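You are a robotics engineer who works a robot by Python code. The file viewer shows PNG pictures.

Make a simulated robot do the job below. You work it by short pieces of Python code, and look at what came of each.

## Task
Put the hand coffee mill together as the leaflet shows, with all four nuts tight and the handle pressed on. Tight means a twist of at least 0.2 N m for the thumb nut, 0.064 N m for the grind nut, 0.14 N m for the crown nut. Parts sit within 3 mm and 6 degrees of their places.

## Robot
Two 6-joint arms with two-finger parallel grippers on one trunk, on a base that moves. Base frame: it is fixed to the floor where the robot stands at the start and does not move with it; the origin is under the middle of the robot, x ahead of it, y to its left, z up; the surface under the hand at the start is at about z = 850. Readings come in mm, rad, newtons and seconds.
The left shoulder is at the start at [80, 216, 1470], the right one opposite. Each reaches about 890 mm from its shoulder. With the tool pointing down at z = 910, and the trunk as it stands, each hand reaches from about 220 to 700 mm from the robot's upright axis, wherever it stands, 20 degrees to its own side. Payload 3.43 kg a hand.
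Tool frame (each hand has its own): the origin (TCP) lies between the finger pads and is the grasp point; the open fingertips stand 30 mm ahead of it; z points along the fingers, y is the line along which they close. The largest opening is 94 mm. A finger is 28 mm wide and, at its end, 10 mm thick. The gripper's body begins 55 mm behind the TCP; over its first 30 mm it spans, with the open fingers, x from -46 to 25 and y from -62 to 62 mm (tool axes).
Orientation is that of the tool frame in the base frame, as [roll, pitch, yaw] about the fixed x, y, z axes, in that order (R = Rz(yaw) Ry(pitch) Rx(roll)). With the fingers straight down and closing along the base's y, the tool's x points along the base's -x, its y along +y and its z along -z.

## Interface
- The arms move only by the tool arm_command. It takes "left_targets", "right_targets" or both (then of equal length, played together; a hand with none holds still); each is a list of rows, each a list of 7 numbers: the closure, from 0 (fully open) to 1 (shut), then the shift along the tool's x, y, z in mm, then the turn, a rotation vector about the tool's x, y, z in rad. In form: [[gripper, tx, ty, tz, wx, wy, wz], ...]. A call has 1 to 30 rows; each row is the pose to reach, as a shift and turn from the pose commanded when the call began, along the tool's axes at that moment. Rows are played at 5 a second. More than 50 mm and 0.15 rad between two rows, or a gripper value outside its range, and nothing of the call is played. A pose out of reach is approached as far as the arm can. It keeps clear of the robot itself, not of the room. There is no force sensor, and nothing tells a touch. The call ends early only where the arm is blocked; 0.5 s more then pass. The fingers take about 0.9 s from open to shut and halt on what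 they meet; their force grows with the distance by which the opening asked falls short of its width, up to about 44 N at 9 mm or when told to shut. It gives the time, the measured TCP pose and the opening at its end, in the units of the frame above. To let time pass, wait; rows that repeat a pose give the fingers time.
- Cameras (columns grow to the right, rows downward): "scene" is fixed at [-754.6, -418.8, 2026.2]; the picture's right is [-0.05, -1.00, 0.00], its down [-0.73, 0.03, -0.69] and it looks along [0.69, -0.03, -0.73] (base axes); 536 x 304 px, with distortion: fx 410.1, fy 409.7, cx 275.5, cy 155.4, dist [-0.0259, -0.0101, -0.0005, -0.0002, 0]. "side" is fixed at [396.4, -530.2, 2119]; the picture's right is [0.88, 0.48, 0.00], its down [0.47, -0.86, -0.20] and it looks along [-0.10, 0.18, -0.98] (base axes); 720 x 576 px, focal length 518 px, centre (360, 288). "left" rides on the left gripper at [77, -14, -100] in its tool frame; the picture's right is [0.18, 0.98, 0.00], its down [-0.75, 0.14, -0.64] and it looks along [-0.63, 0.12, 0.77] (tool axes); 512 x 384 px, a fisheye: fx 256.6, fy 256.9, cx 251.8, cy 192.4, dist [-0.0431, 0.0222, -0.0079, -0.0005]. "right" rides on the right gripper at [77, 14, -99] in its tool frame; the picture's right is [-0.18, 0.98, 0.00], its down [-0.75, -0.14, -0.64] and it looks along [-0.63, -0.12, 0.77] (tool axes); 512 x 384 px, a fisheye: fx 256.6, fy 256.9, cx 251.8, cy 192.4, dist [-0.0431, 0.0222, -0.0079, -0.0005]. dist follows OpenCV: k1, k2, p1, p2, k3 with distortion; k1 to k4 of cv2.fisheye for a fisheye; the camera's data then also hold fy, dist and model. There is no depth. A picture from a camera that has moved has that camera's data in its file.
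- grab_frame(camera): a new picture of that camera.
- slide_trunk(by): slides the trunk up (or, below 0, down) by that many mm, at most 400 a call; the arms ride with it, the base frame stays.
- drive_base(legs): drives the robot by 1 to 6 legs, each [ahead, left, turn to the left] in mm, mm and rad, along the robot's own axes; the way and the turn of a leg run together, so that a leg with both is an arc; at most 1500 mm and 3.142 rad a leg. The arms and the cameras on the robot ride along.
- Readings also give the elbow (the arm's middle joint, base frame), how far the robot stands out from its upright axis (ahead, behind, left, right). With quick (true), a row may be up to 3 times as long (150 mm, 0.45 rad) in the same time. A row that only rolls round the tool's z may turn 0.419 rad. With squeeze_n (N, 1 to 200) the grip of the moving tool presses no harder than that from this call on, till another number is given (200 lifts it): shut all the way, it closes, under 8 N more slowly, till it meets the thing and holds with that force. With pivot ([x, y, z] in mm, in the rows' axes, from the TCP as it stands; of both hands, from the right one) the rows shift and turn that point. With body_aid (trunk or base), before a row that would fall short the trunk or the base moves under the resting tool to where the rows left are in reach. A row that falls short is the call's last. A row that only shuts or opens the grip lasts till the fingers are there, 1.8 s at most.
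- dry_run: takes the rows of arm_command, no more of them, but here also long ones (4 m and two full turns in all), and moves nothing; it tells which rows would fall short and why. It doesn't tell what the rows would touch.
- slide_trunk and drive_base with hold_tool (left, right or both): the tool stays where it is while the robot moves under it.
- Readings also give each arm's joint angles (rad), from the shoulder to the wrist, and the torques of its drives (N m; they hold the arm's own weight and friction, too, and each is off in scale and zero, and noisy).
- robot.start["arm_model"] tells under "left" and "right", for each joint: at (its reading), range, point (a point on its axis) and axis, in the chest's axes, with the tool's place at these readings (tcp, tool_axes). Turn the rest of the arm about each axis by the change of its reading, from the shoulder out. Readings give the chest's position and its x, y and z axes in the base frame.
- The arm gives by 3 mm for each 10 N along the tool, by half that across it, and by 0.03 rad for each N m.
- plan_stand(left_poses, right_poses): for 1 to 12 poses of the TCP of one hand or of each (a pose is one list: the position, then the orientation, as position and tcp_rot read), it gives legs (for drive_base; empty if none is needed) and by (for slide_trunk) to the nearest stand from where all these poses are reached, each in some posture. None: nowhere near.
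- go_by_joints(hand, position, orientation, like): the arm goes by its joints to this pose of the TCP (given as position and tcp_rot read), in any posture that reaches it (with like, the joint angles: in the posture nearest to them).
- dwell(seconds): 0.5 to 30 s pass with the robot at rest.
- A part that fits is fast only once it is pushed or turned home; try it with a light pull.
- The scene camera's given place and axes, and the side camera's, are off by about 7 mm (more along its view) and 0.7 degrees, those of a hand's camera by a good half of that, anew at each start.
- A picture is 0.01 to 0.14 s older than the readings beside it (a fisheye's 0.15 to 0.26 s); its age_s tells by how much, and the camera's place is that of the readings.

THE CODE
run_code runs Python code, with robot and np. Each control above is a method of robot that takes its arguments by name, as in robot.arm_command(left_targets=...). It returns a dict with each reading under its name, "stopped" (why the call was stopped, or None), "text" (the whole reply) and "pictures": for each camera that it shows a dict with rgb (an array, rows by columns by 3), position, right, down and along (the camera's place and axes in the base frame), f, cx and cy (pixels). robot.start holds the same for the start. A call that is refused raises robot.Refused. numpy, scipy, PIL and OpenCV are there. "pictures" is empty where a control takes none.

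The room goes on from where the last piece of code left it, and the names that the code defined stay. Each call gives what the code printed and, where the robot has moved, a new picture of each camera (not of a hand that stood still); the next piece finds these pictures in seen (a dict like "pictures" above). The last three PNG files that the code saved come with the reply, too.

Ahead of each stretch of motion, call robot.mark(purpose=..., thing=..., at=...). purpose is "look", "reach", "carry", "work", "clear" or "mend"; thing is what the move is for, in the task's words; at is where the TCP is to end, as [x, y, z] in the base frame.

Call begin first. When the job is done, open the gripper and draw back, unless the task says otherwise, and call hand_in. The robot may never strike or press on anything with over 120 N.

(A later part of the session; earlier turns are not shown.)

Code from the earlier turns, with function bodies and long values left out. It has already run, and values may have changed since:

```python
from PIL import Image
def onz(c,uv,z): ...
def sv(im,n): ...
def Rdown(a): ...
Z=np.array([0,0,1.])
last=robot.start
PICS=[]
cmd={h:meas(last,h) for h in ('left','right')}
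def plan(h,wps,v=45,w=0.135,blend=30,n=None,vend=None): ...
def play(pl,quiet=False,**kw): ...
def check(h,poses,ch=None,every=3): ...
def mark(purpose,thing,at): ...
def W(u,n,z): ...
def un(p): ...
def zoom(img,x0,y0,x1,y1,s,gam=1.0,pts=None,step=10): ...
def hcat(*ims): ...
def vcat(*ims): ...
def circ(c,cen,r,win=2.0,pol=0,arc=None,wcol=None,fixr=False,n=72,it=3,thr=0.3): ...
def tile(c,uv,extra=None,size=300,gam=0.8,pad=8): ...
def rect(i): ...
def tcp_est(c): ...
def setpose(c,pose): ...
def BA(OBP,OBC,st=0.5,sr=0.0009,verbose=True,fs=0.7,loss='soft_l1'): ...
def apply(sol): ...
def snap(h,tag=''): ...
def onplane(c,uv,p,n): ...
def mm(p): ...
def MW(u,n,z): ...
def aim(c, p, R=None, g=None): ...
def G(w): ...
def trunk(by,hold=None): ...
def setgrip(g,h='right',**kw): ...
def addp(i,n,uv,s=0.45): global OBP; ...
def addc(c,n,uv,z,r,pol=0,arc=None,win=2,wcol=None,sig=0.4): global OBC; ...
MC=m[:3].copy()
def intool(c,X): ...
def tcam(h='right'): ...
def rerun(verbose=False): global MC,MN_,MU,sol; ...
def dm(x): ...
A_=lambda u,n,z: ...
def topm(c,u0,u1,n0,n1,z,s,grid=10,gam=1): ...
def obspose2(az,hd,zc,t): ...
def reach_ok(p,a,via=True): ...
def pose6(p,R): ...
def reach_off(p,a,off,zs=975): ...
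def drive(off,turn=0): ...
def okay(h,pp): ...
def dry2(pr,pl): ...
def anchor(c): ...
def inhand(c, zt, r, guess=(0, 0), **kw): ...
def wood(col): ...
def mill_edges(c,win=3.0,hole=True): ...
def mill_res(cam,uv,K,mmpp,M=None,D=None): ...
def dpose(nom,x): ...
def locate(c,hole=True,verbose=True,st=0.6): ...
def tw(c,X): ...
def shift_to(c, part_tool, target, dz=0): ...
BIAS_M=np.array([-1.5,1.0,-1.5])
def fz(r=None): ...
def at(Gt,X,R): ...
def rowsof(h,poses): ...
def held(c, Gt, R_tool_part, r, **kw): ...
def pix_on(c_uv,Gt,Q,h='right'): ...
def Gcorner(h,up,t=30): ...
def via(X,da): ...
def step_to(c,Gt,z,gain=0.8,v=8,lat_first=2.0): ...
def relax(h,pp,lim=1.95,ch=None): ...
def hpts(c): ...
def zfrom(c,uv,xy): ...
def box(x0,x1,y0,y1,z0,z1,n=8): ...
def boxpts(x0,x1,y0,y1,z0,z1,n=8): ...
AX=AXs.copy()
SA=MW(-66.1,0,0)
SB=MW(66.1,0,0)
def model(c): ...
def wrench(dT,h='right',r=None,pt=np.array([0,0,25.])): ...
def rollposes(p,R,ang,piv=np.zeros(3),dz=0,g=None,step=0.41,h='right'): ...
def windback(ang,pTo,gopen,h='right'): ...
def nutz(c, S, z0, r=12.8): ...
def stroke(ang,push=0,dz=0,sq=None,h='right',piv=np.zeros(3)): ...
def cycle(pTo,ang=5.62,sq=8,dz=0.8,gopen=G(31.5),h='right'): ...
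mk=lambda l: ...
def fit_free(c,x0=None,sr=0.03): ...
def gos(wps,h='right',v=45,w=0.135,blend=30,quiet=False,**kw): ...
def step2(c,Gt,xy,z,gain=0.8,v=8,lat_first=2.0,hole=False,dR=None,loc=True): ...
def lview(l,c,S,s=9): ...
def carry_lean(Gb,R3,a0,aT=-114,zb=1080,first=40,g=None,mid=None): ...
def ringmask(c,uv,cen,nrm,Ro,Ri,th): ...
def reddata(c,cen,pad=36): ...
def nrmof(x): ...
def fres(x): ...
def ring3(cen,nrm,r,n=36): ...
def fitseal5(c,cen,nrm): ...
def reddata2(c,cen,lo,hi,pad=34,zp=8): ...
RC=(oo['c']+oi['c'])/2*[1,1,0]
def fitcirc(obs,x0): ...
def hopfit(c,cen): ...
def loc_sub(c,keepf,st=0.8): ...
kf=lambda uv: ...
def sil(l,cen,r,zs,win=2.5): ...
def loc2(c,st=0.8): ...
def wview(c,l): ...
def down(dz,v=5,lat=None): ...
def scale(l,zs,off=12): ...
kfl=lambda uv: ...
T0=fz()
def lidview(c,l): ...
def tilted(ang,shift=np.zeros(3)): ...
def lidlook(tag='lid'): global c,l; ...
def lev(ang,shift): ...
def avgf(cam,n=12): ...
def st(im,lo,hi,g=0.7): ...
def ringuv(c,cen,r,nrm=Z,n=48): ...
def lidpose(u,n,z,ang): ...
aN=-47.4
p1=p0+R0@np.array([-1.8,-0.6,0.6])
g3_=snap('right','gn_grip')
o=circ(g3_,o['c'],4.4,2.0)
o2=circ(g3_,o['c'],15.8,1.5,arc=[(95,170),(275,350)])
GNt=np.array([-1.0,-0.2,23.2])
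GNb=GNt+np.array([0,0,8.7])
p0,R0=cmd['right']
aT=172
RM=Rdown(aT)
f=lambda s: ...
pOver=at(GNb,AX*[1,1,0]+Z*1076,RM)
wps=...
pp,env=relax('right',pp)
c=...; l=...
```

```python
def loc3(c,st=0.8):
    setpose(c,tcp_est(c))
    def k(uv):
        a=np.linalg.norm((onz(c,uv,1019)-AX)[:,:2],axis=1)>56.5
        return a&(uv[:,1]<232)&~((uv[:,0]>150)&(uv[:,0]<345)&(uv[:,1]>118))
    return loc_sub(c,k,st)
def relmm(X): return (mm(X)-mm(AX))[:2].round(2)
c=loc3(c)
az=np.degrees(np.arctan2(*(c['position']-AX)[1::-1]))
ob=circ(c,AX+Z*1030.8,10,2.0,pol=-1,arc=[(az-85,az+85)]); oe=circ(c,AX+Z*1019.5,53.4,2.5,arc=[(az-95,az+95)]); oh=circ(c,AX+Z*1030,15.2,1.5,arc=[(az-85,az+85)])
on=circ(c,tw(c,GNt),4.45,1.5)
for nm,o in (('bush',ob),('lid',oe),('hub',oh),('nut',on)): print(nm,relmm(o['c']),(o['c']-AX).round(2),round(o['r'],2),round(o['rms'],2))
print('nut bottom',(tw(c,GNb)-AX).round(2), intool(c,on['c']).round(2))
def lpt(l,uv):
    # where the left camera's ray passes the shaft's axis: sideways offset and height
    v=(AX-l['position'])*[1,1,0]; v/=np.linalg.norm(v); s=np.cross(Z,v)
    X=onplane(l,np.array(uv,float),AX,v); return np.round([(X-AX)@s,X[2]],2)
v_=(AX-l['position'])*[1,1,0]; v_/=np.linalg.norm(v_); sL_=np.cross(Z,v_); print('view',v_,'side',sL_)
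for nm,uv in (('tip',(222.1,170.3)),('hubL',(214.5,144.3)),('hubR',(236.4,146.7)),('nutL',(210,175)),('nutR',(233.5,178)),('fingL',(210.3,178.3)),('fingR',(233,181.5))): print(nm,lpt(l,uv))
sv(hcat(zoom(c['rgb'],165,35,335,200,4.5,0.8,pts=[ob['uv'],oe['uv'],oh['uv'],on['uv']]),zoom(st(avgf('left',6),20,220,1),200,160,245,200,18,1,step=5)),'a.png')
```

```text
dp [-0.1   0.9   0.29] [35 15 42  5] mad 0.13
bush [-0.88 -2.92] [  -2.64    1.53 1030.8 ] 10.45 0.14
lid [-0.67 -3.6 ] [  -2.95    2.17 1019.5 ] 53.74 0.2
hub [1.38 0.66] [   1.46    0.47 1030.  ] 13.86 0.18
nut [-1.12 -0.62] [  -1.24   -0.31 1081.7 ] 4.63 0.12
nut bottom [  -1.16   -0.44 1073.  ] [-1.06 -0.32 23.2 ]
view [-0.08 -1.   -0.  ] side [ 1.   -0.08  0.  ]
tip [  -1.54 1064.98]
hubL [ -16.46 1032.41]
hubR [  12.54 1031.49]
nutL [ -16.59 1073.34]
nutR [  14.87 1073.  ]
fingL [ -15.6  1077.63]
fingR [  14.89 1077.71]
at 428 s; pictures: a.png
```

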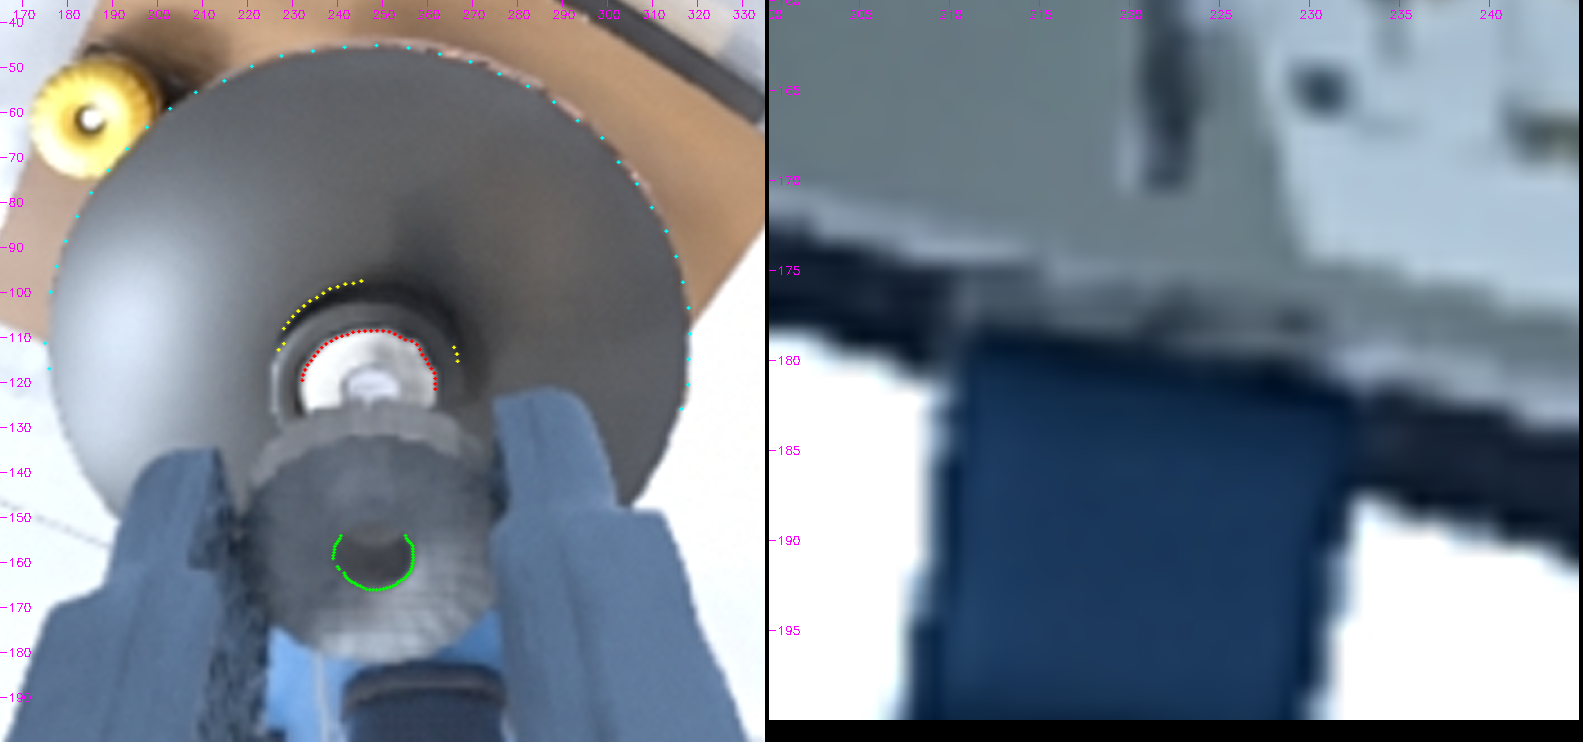

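```python
cg=c
for i,p in enumerate(PICS):
    if p.get('tag') in ('lid_done',) and p['cam']=='right': c5=p
c5=loc3(c5)
ob5=circ(c5,AX+Z*1030.8,10,2.0,pol=-1); oe5=circ(c5,AX+Z*1019.5,53.4,2.5)
for nm,o in (('bush',ob5),('lid',oe5)): print(nm,relmm(o['c']),(o['c']-AX).round(2),round(o['r'],2),round(o['rms'],2))
print('RC',(RC-AX).round(2),'SA,SB mid',((SA+SB)/2-AX).round(2), 'MC',(MC-AX).round(2))
sv(zoom(c5['rgb'],165,55,335,230,5,0.8,pts=[ob5['uv'],oe5['uv']]),'a.png')
sv(zoom(cg['rgb'],140,0,360,200,5,0.8,pts=[cg['uvfit']]),'b.png')
```

```text
dp [-0.57 -0.42 -0.97] [40  0 14 11] mad 0.17
bush [-1.06 -1.29] [  -1.65    0.22 1030.8 ] 10.24 0.13
lid [-1.   -1.87] [  -2.01    0.68 1019.5 ] 53.21 0.18
RC [-1.13  0.41  0.  ] SA,SB mid [-0.18  0.16  0.  ] MC [ -0.18   0.16 935.22]
at 428 s; pictures: a.png, b.png
```

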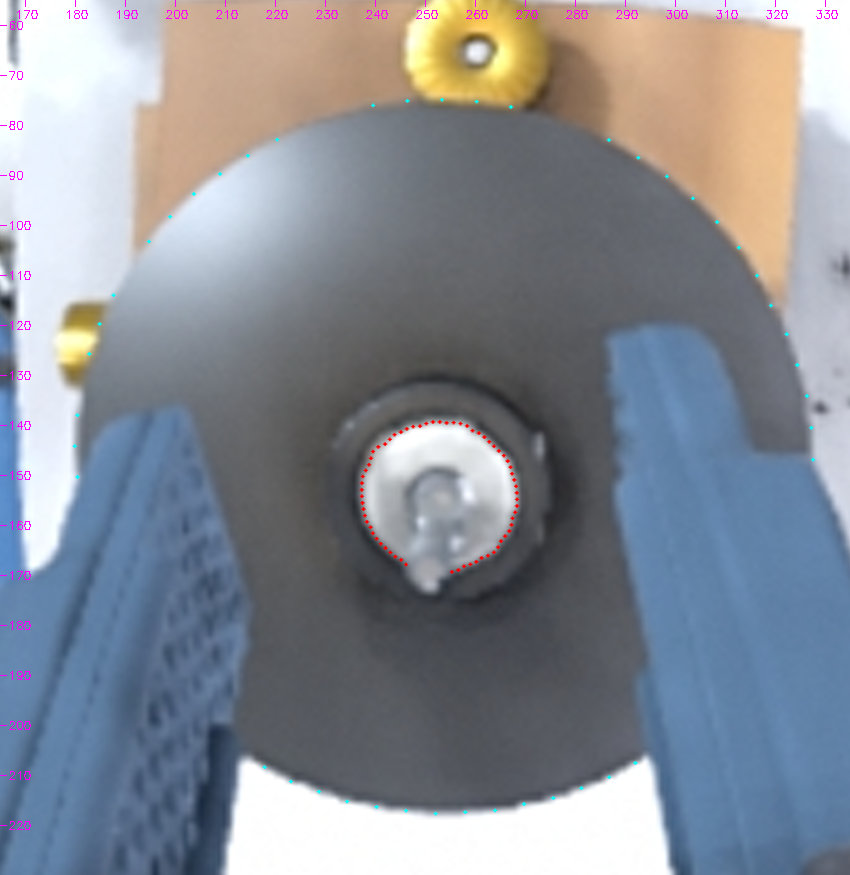

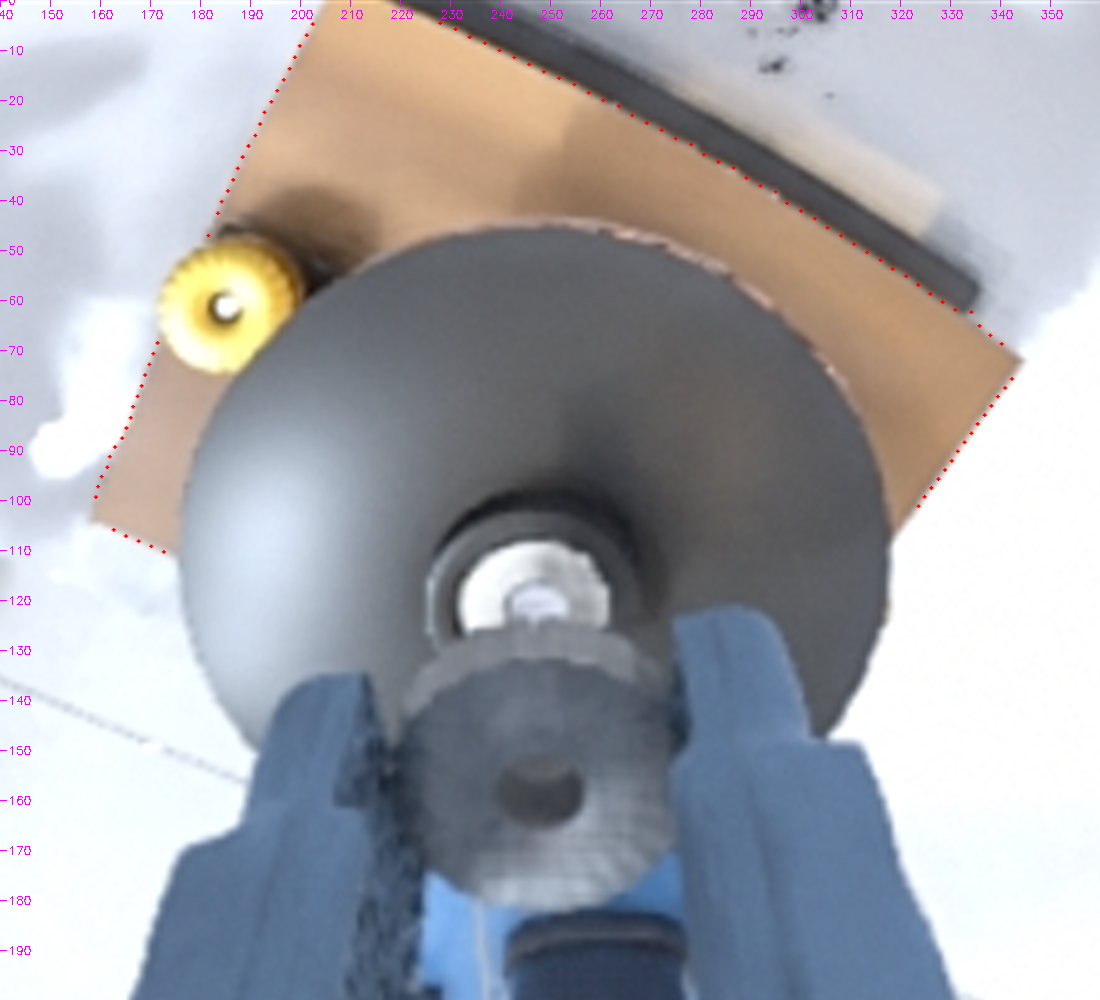

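```python
def nutlook(tag,Gt=None,rh=4.45):
    global c,l
    c=snap('right',tag); l=snap('left',tag); Gt=GNt if Gt is None else Gt
    p,R=tcp_est(c); print(c['id'],'t',last['time'],'raw top',(p+R@Gt-AX).round(2),'cmd top',(c['cmd'][0]+c['cmd'][1]@Gt-AX).round(2),'w',last['right_width'],'q6',last['right_joint angles'][6],'dT6',round((fz()-T0)[6],3),'F',wrench(fz()-T0))
    sv(hcat(zoom(c['rgb'],205,105,295,195,7.5,0.8),zoom(l['rgb'],185,125,265,195,9.6,0.8,step=5)),'a.png')
T0=fz()
p0,R0=cmd['right']; p1=p0+np.array([-1.2,1.5,0])
gos([(p1-Z*4,),(p1-Z*20,)],v=5,blend=2,quiet=True); nutlook('gn_in')
```

```text
286 t 428.9 raw top [  -1.92    0.77 1062.3 ] cmd top [  -1.2    1.5 1064.7] w 30.6 q6 -2.859 dT6 -0.05 F [-0.1 -0.2  0. ]
at 429 s; pictures: scene, right, side, a.png
```

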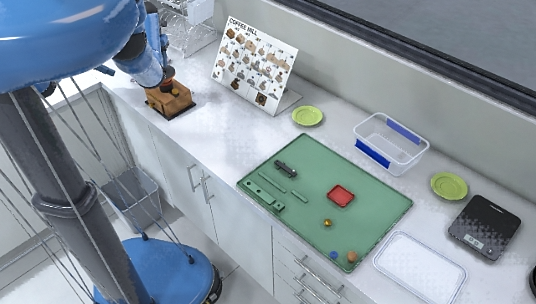

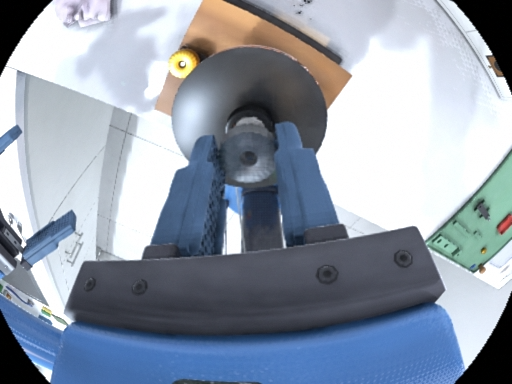

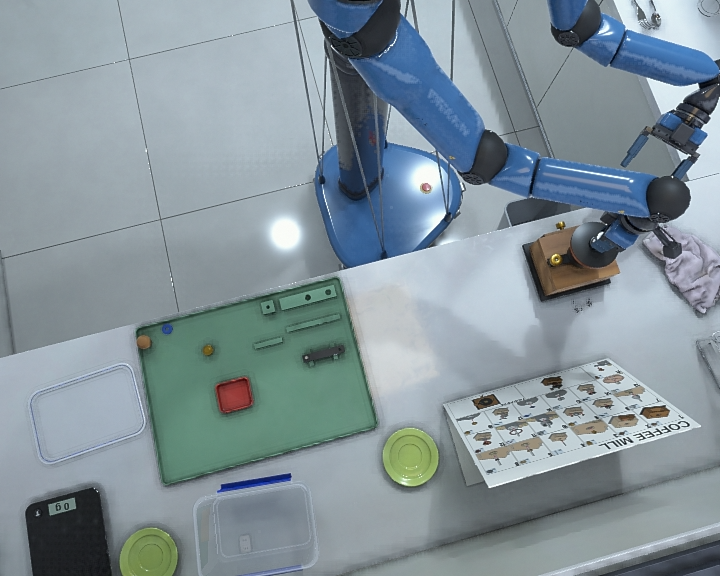

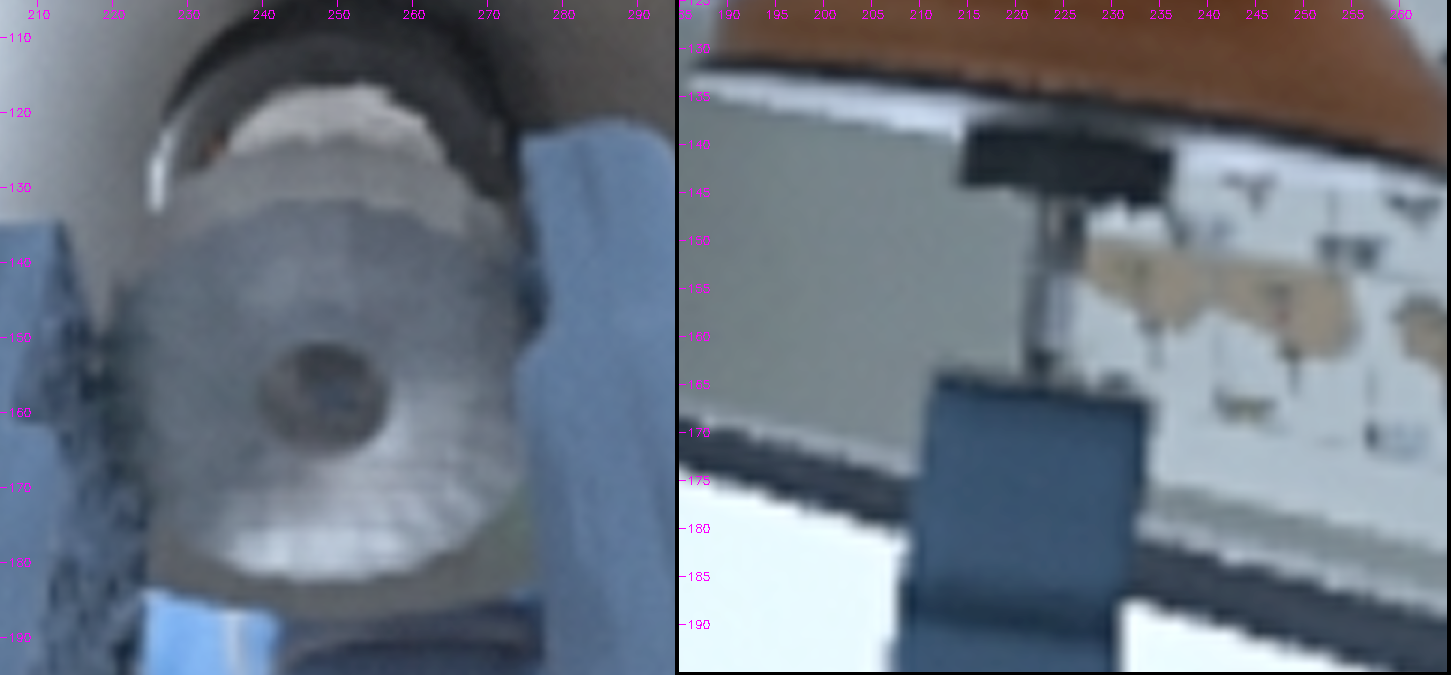

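```python
p0,R0=cmd['right']; p1=p0+np.array([0,-0.6,0])
gos([(p1-Z*1.5,),(p1-Z*9,)],v=4,blend=1,quiet=True); F=wrench(fz()-T0); print(F,last['right_position'])
if F[2]<3:
    for k in range(3):
        F=down(3.0,v=3)
        if F[2]>3: break
nutlook('gn_in2')
```

```text
[-0.1  0.  -0.3] [697.3, 1.7, 1078.4]
down 3.0 F [ 0.2  0.2 -0.5] z 1074.8 cmd 1075.9
down 3.0 F [ 0.2  0.  -0.3] z 1071.0 cmd 1072.9
down 3.0 F [-0.1 -0.1  1.3] z 1068.1 cmd 1069.9
288 t 432.3 raw top [  -2.43   -0.29 1045.09] cmd top [  -1.2    0.9 1046.7] w 30.6 q6 -2.861 dT6 -0.02 F [-0.1 -0.1  1.3]
at 432 s; pictures: scene, right, side, a.png
```

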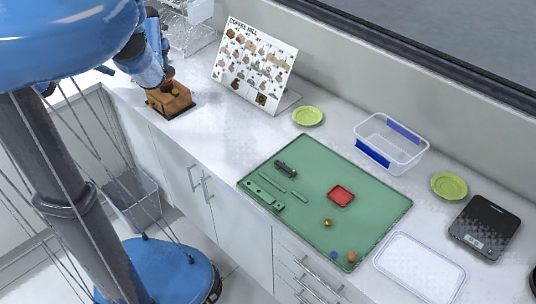

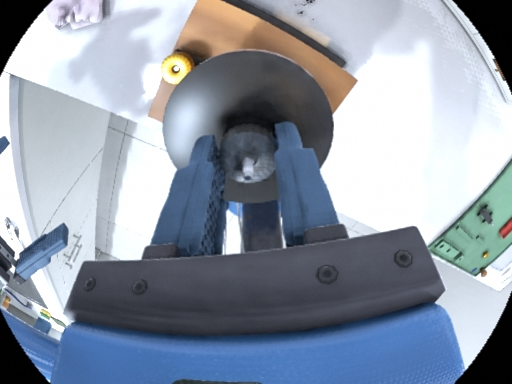

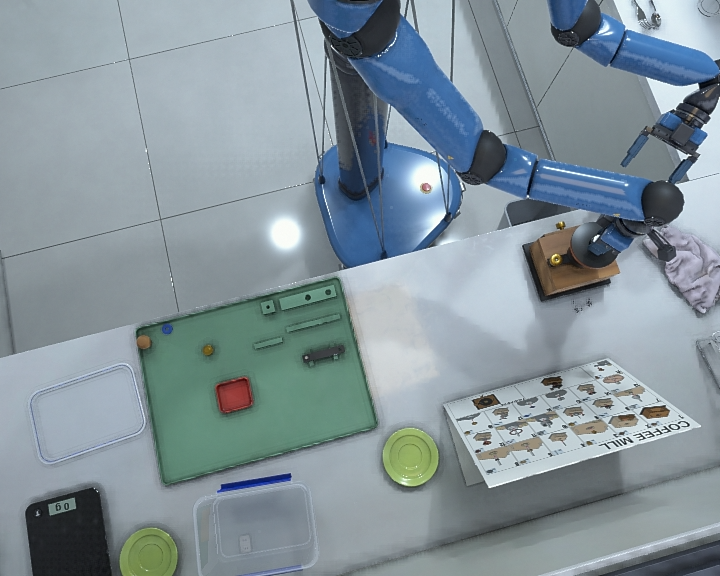

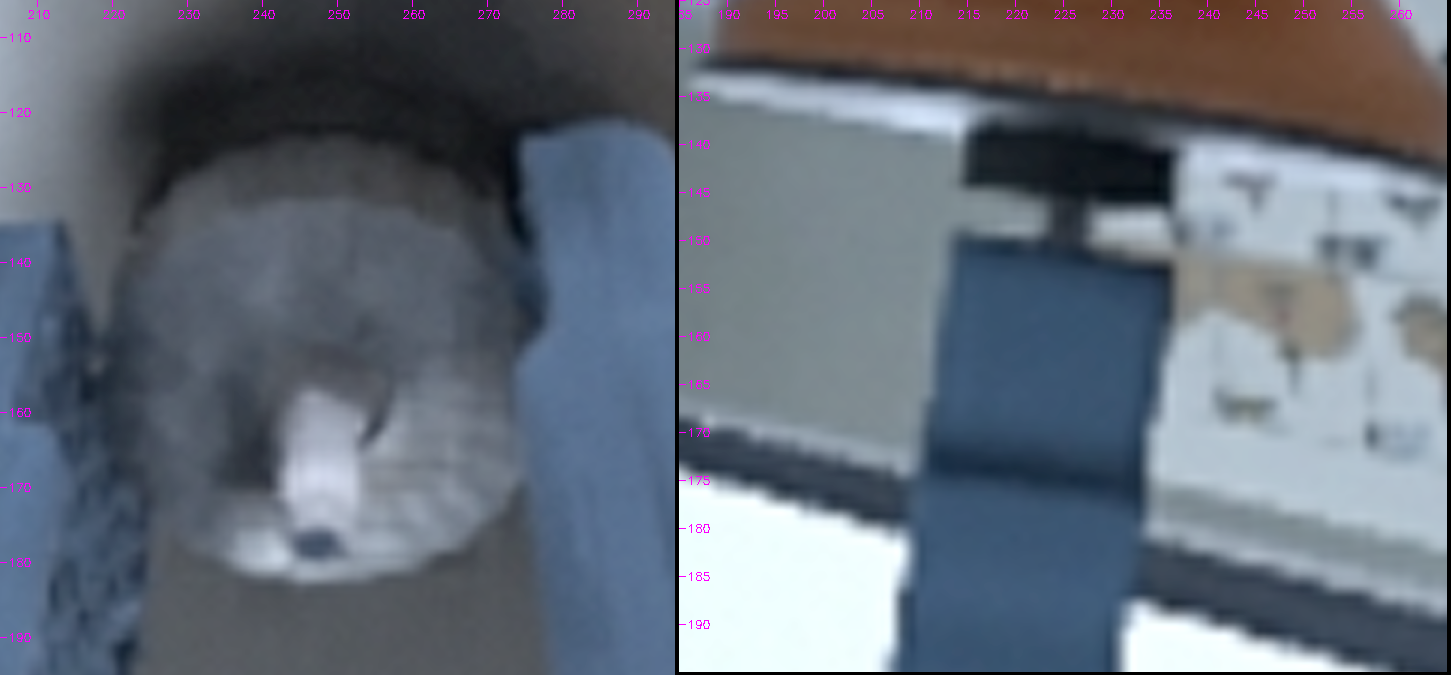

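```python
F=down(2.5,v=2.5,lat=np.array([0.8,0,0])); nutlook('gn_in3')
```

```text
down 2.5 F [-0.2  0.1  4.5] z 1068.0 cmd 1067.4
290 t 432.9 raw top [  -2.45   -0.29 1044.98] cmd top [  -0.4    0.9 1044.2] w 30.6 q6 -2.861 dT6 -0.01 F [-0.2  0.1  4.5]
at 433 s; pictures: scene, side, a.png
```

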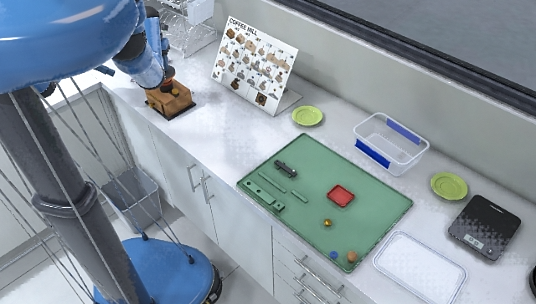

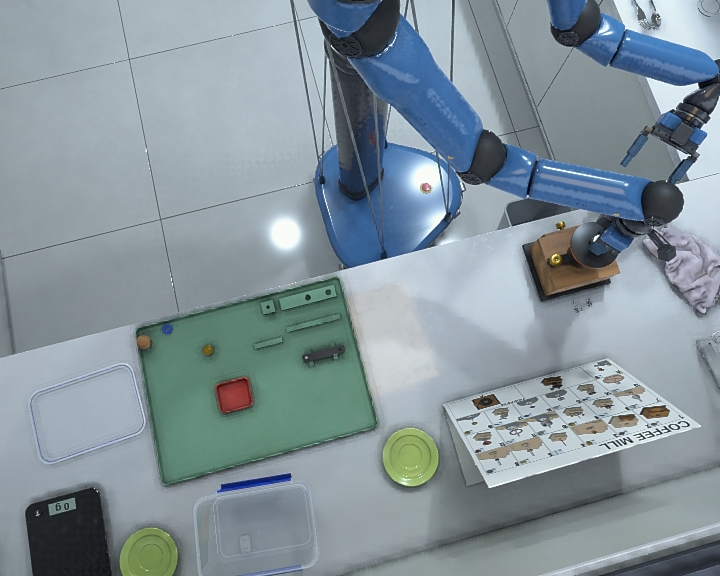

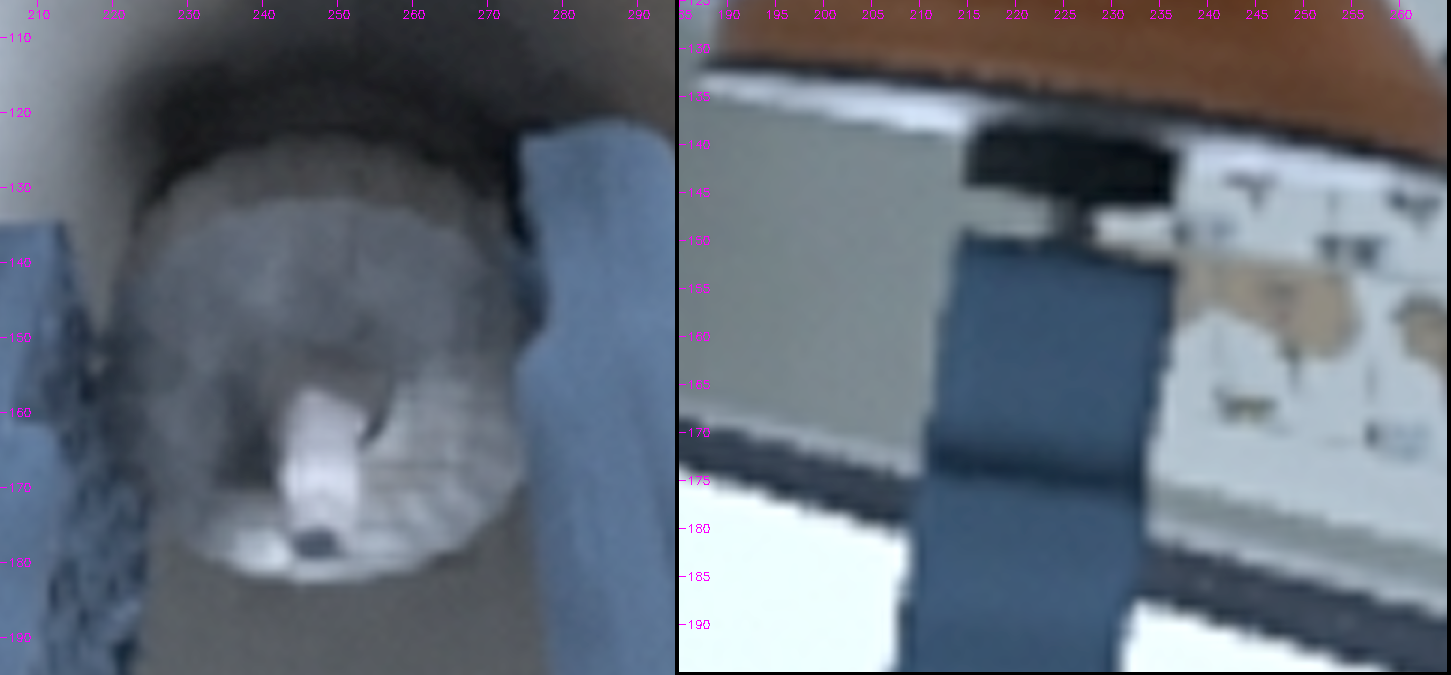

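```python
mark('work','grind nut',cmd['right'][0]-Z*5)
p0,R0=cmd['right']; pp=rollposes(p0,R0,5.62,piv=GNt,dz=1.2,g=1.0)
if okay('right',pp):
    play({'right':pp+[pp[-1]]},quiet=True); nutlook('gn_s1')
```

```text
292 t 436.2 raw top [  -1.31    0.2  1043.88] cmd top [  -0.4    0.9 1043. ] w 30.7 q6 2.766 dT6 0.01 F [0.1 1.  6.2]
at 436 s; pictures: scene, right, side, a.png
```

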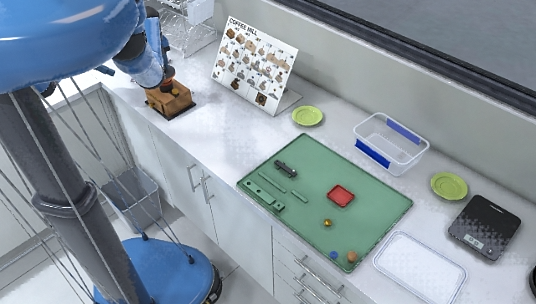

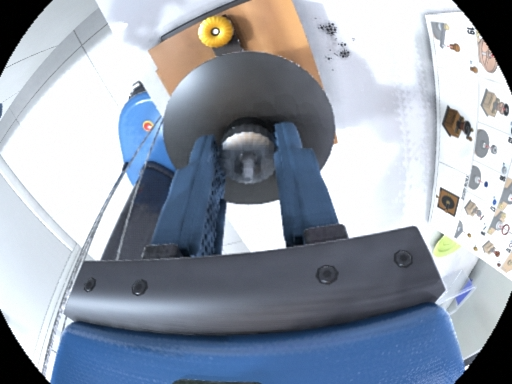

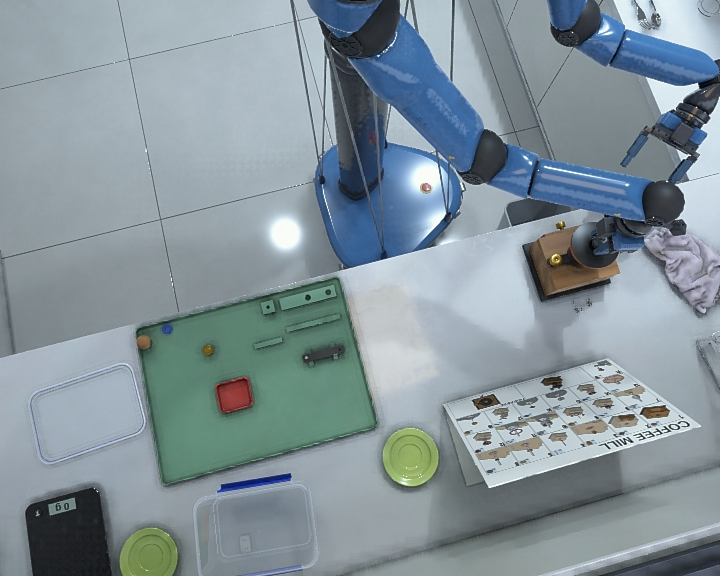

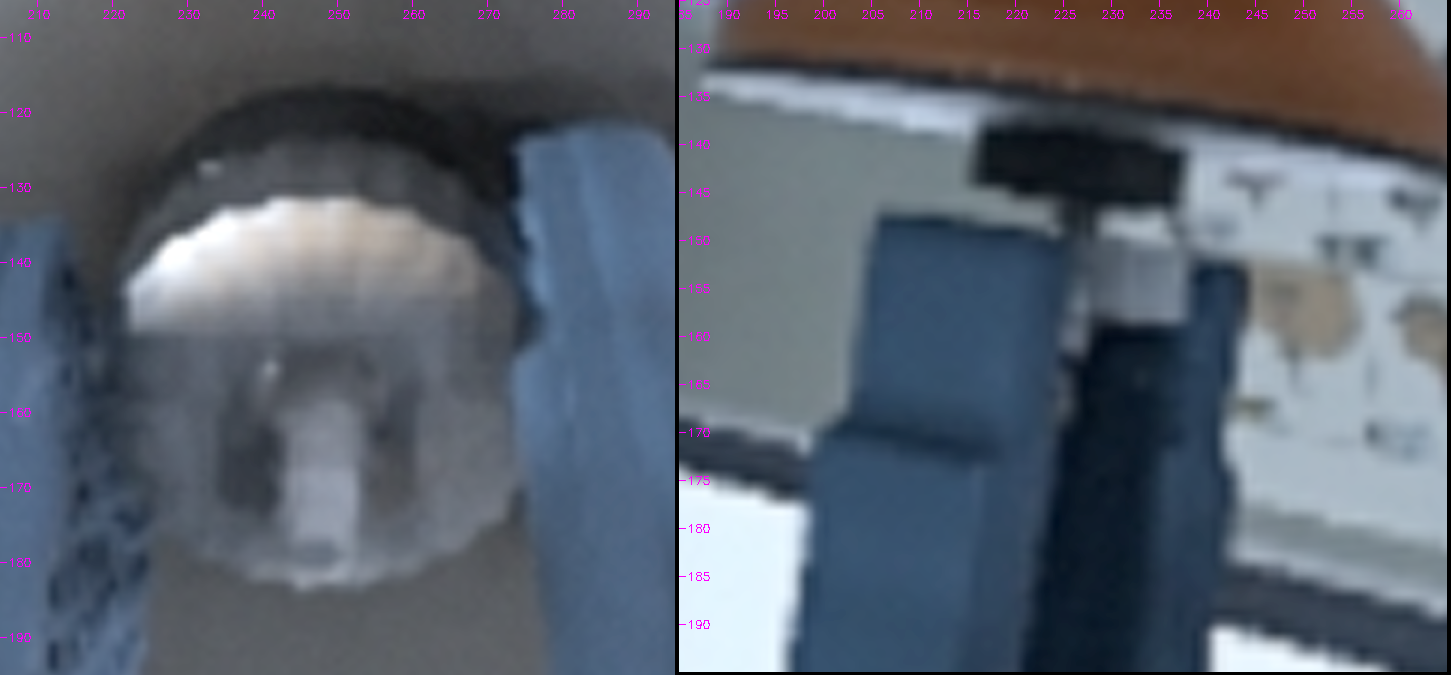

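```python
pT=AX*[1,1,0]+np.array([-0.4,0.9,1067.6])
def cycle2(pTo,ang=5.62,sq=7,dz=1.1,gopen=G(38),h='right'):
    pp=windback(ang,pTo,gopen,h); p,R,_=pp[-1]
    pp+=[(p,R,1.0)]+rollposes(p,R,ang,dz=dz,g=1.0,h=h)
    return play({h:pp},quiet=True,squeeze_n=sq)
cycle2(pT); nutlook('gn_s2'); A1=np.array(Image.open('a.png'))
if (fz()-T0)[6]<0.09:
    cycle2(pT-Z*1.1); nutlook('gn_s3'); sv(vcat(A1,np.array(Image.open('a.png'))),'a.png')
```

```text
294 t 444.1 raw top [  -2.25   -0.42 1041.65] cmd top [  -1.37    0.57 1043.3 ] w 29.5 q6 2.766 dT6 -0.03 F [-0.  -0.   1.1]
296 t 452.3 raw top [  -2.19    0.42 1040.68] cmd top [  -1.37    0.57 1042.2 ] w 29.2 q6 2.766 dT6 -0.08 F [0.1 0.1 1. ]
at 452 s; pictures: scene, right, side, a.png
```

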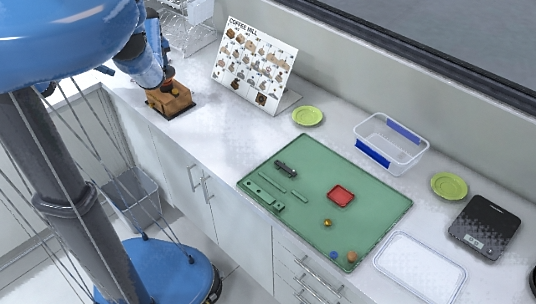

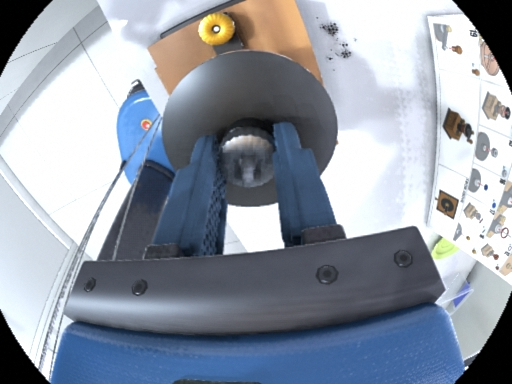

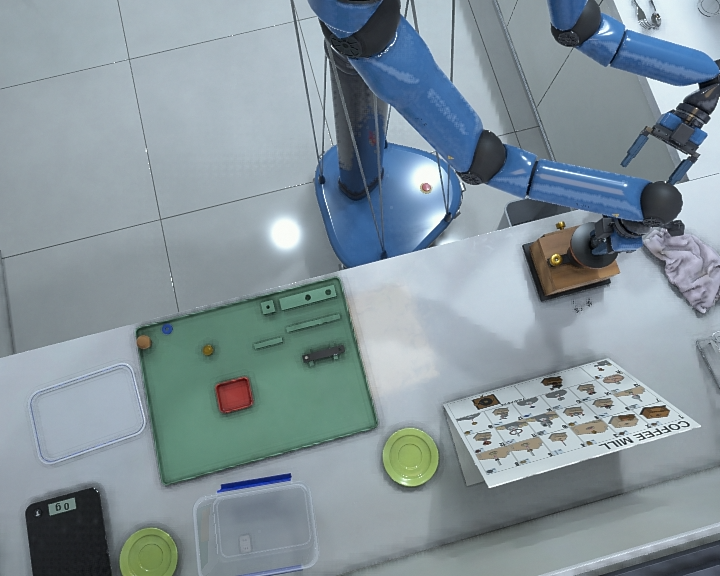

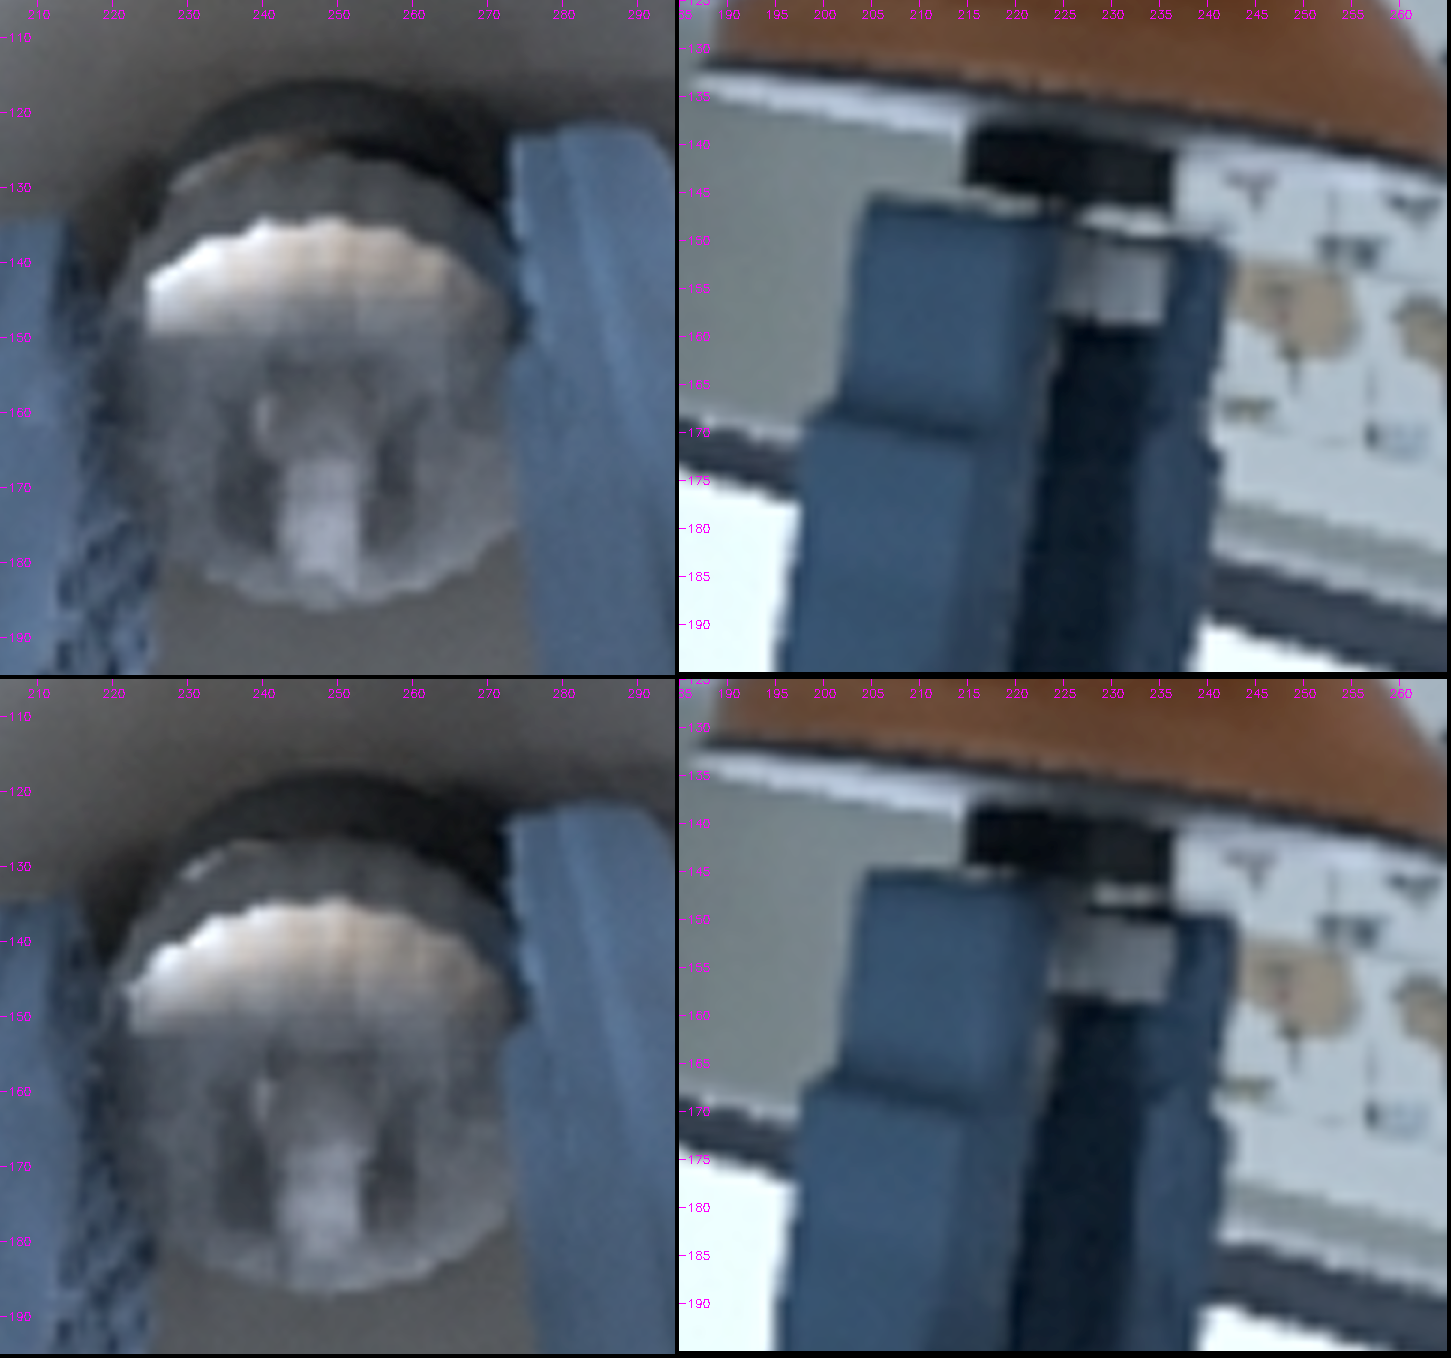

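```python
ims=[zoom(st(PICS[i]['rgb'].astype(float),10,200,0.8),212,136,246,176,11,1,step=2) for i in (291,293,295,297)]
sv(hcat(*ims),'a.png')
ims=[zoom(st(PICS[i]['rgb'].astype(float),50,180,1),226,146,270,196,8.5,1,step=5) for i in (290,292,294,296)]
sv(hcat(*ims),'b.png')
```

```text
at 452 s; pictures: a.png, b.png
```

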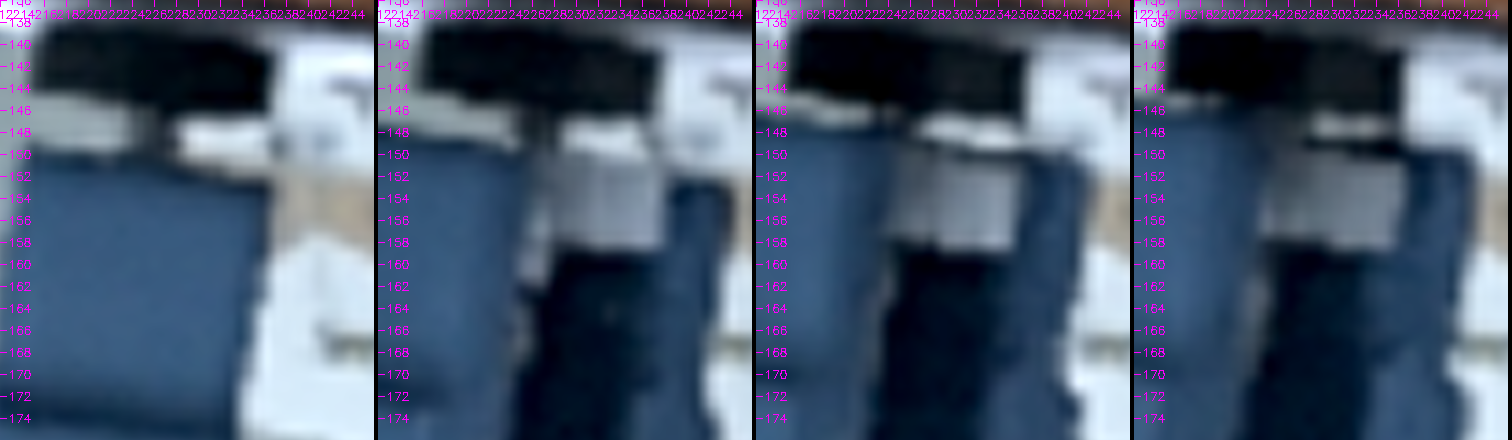

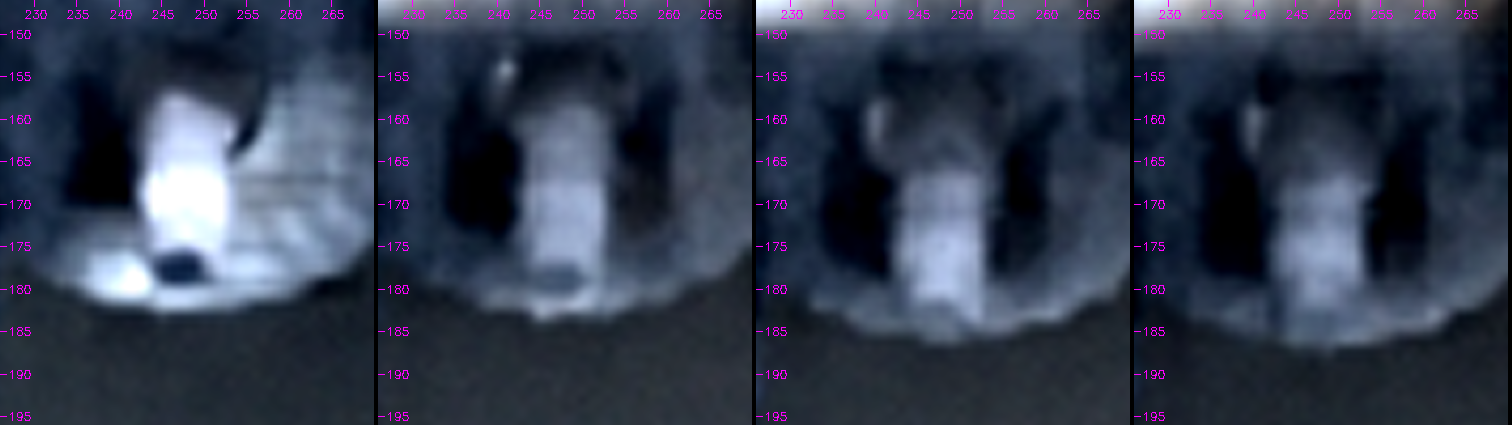

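```python
def cycle3(pTo,push,ang=5.62,sq=14,dz=1.2,gopen=G(38),h='right'):
    pp=windback(ang,pTo,gopen,h); p,R,_=pp[-1]
    pp+=[(p,R,1.0),(p-Z*push,R,1.0)]+rollposes(p-Z*push,R,ang,dz=dz,g=1.0,h=h)
    return play({h:pp},quiet=True,squeeze_n=sq)
pT=AX*[1,1,0]+np.array([-0.2,0.9,1070.5])
cycle3(pT,5.0); nutlook('gn_s4')
def cmpn(ids):
    a=hcat(*[zoom(st(PICS[i+1]['rgb'].astype(float),10,200,0.8),212,136,246,176,11,1,step=4) for i in ids])
    b=hcat(*[zoom(st(PICS[i]['rgb'].astype(float),50,180,1),226,146,270,196,8.5,1,step=5) for i in ids])
    w=min(a.shape[1],b.shape[1]); sv(vcat(a[:,:w],b[:,:w]),'b.png')
cmpn([292,294,296,c['id']])
```

```text
298 t 460.7 raw top [  -0.63   -0.67 1041.44] cmd top [  -1.17    0.57 1041.1 ] w 29.0 q6 2.761 dT6 -0.01 F [0.6 1.3 3.4]
at 461 s; pictures: scene, side, a.png, b.png
```

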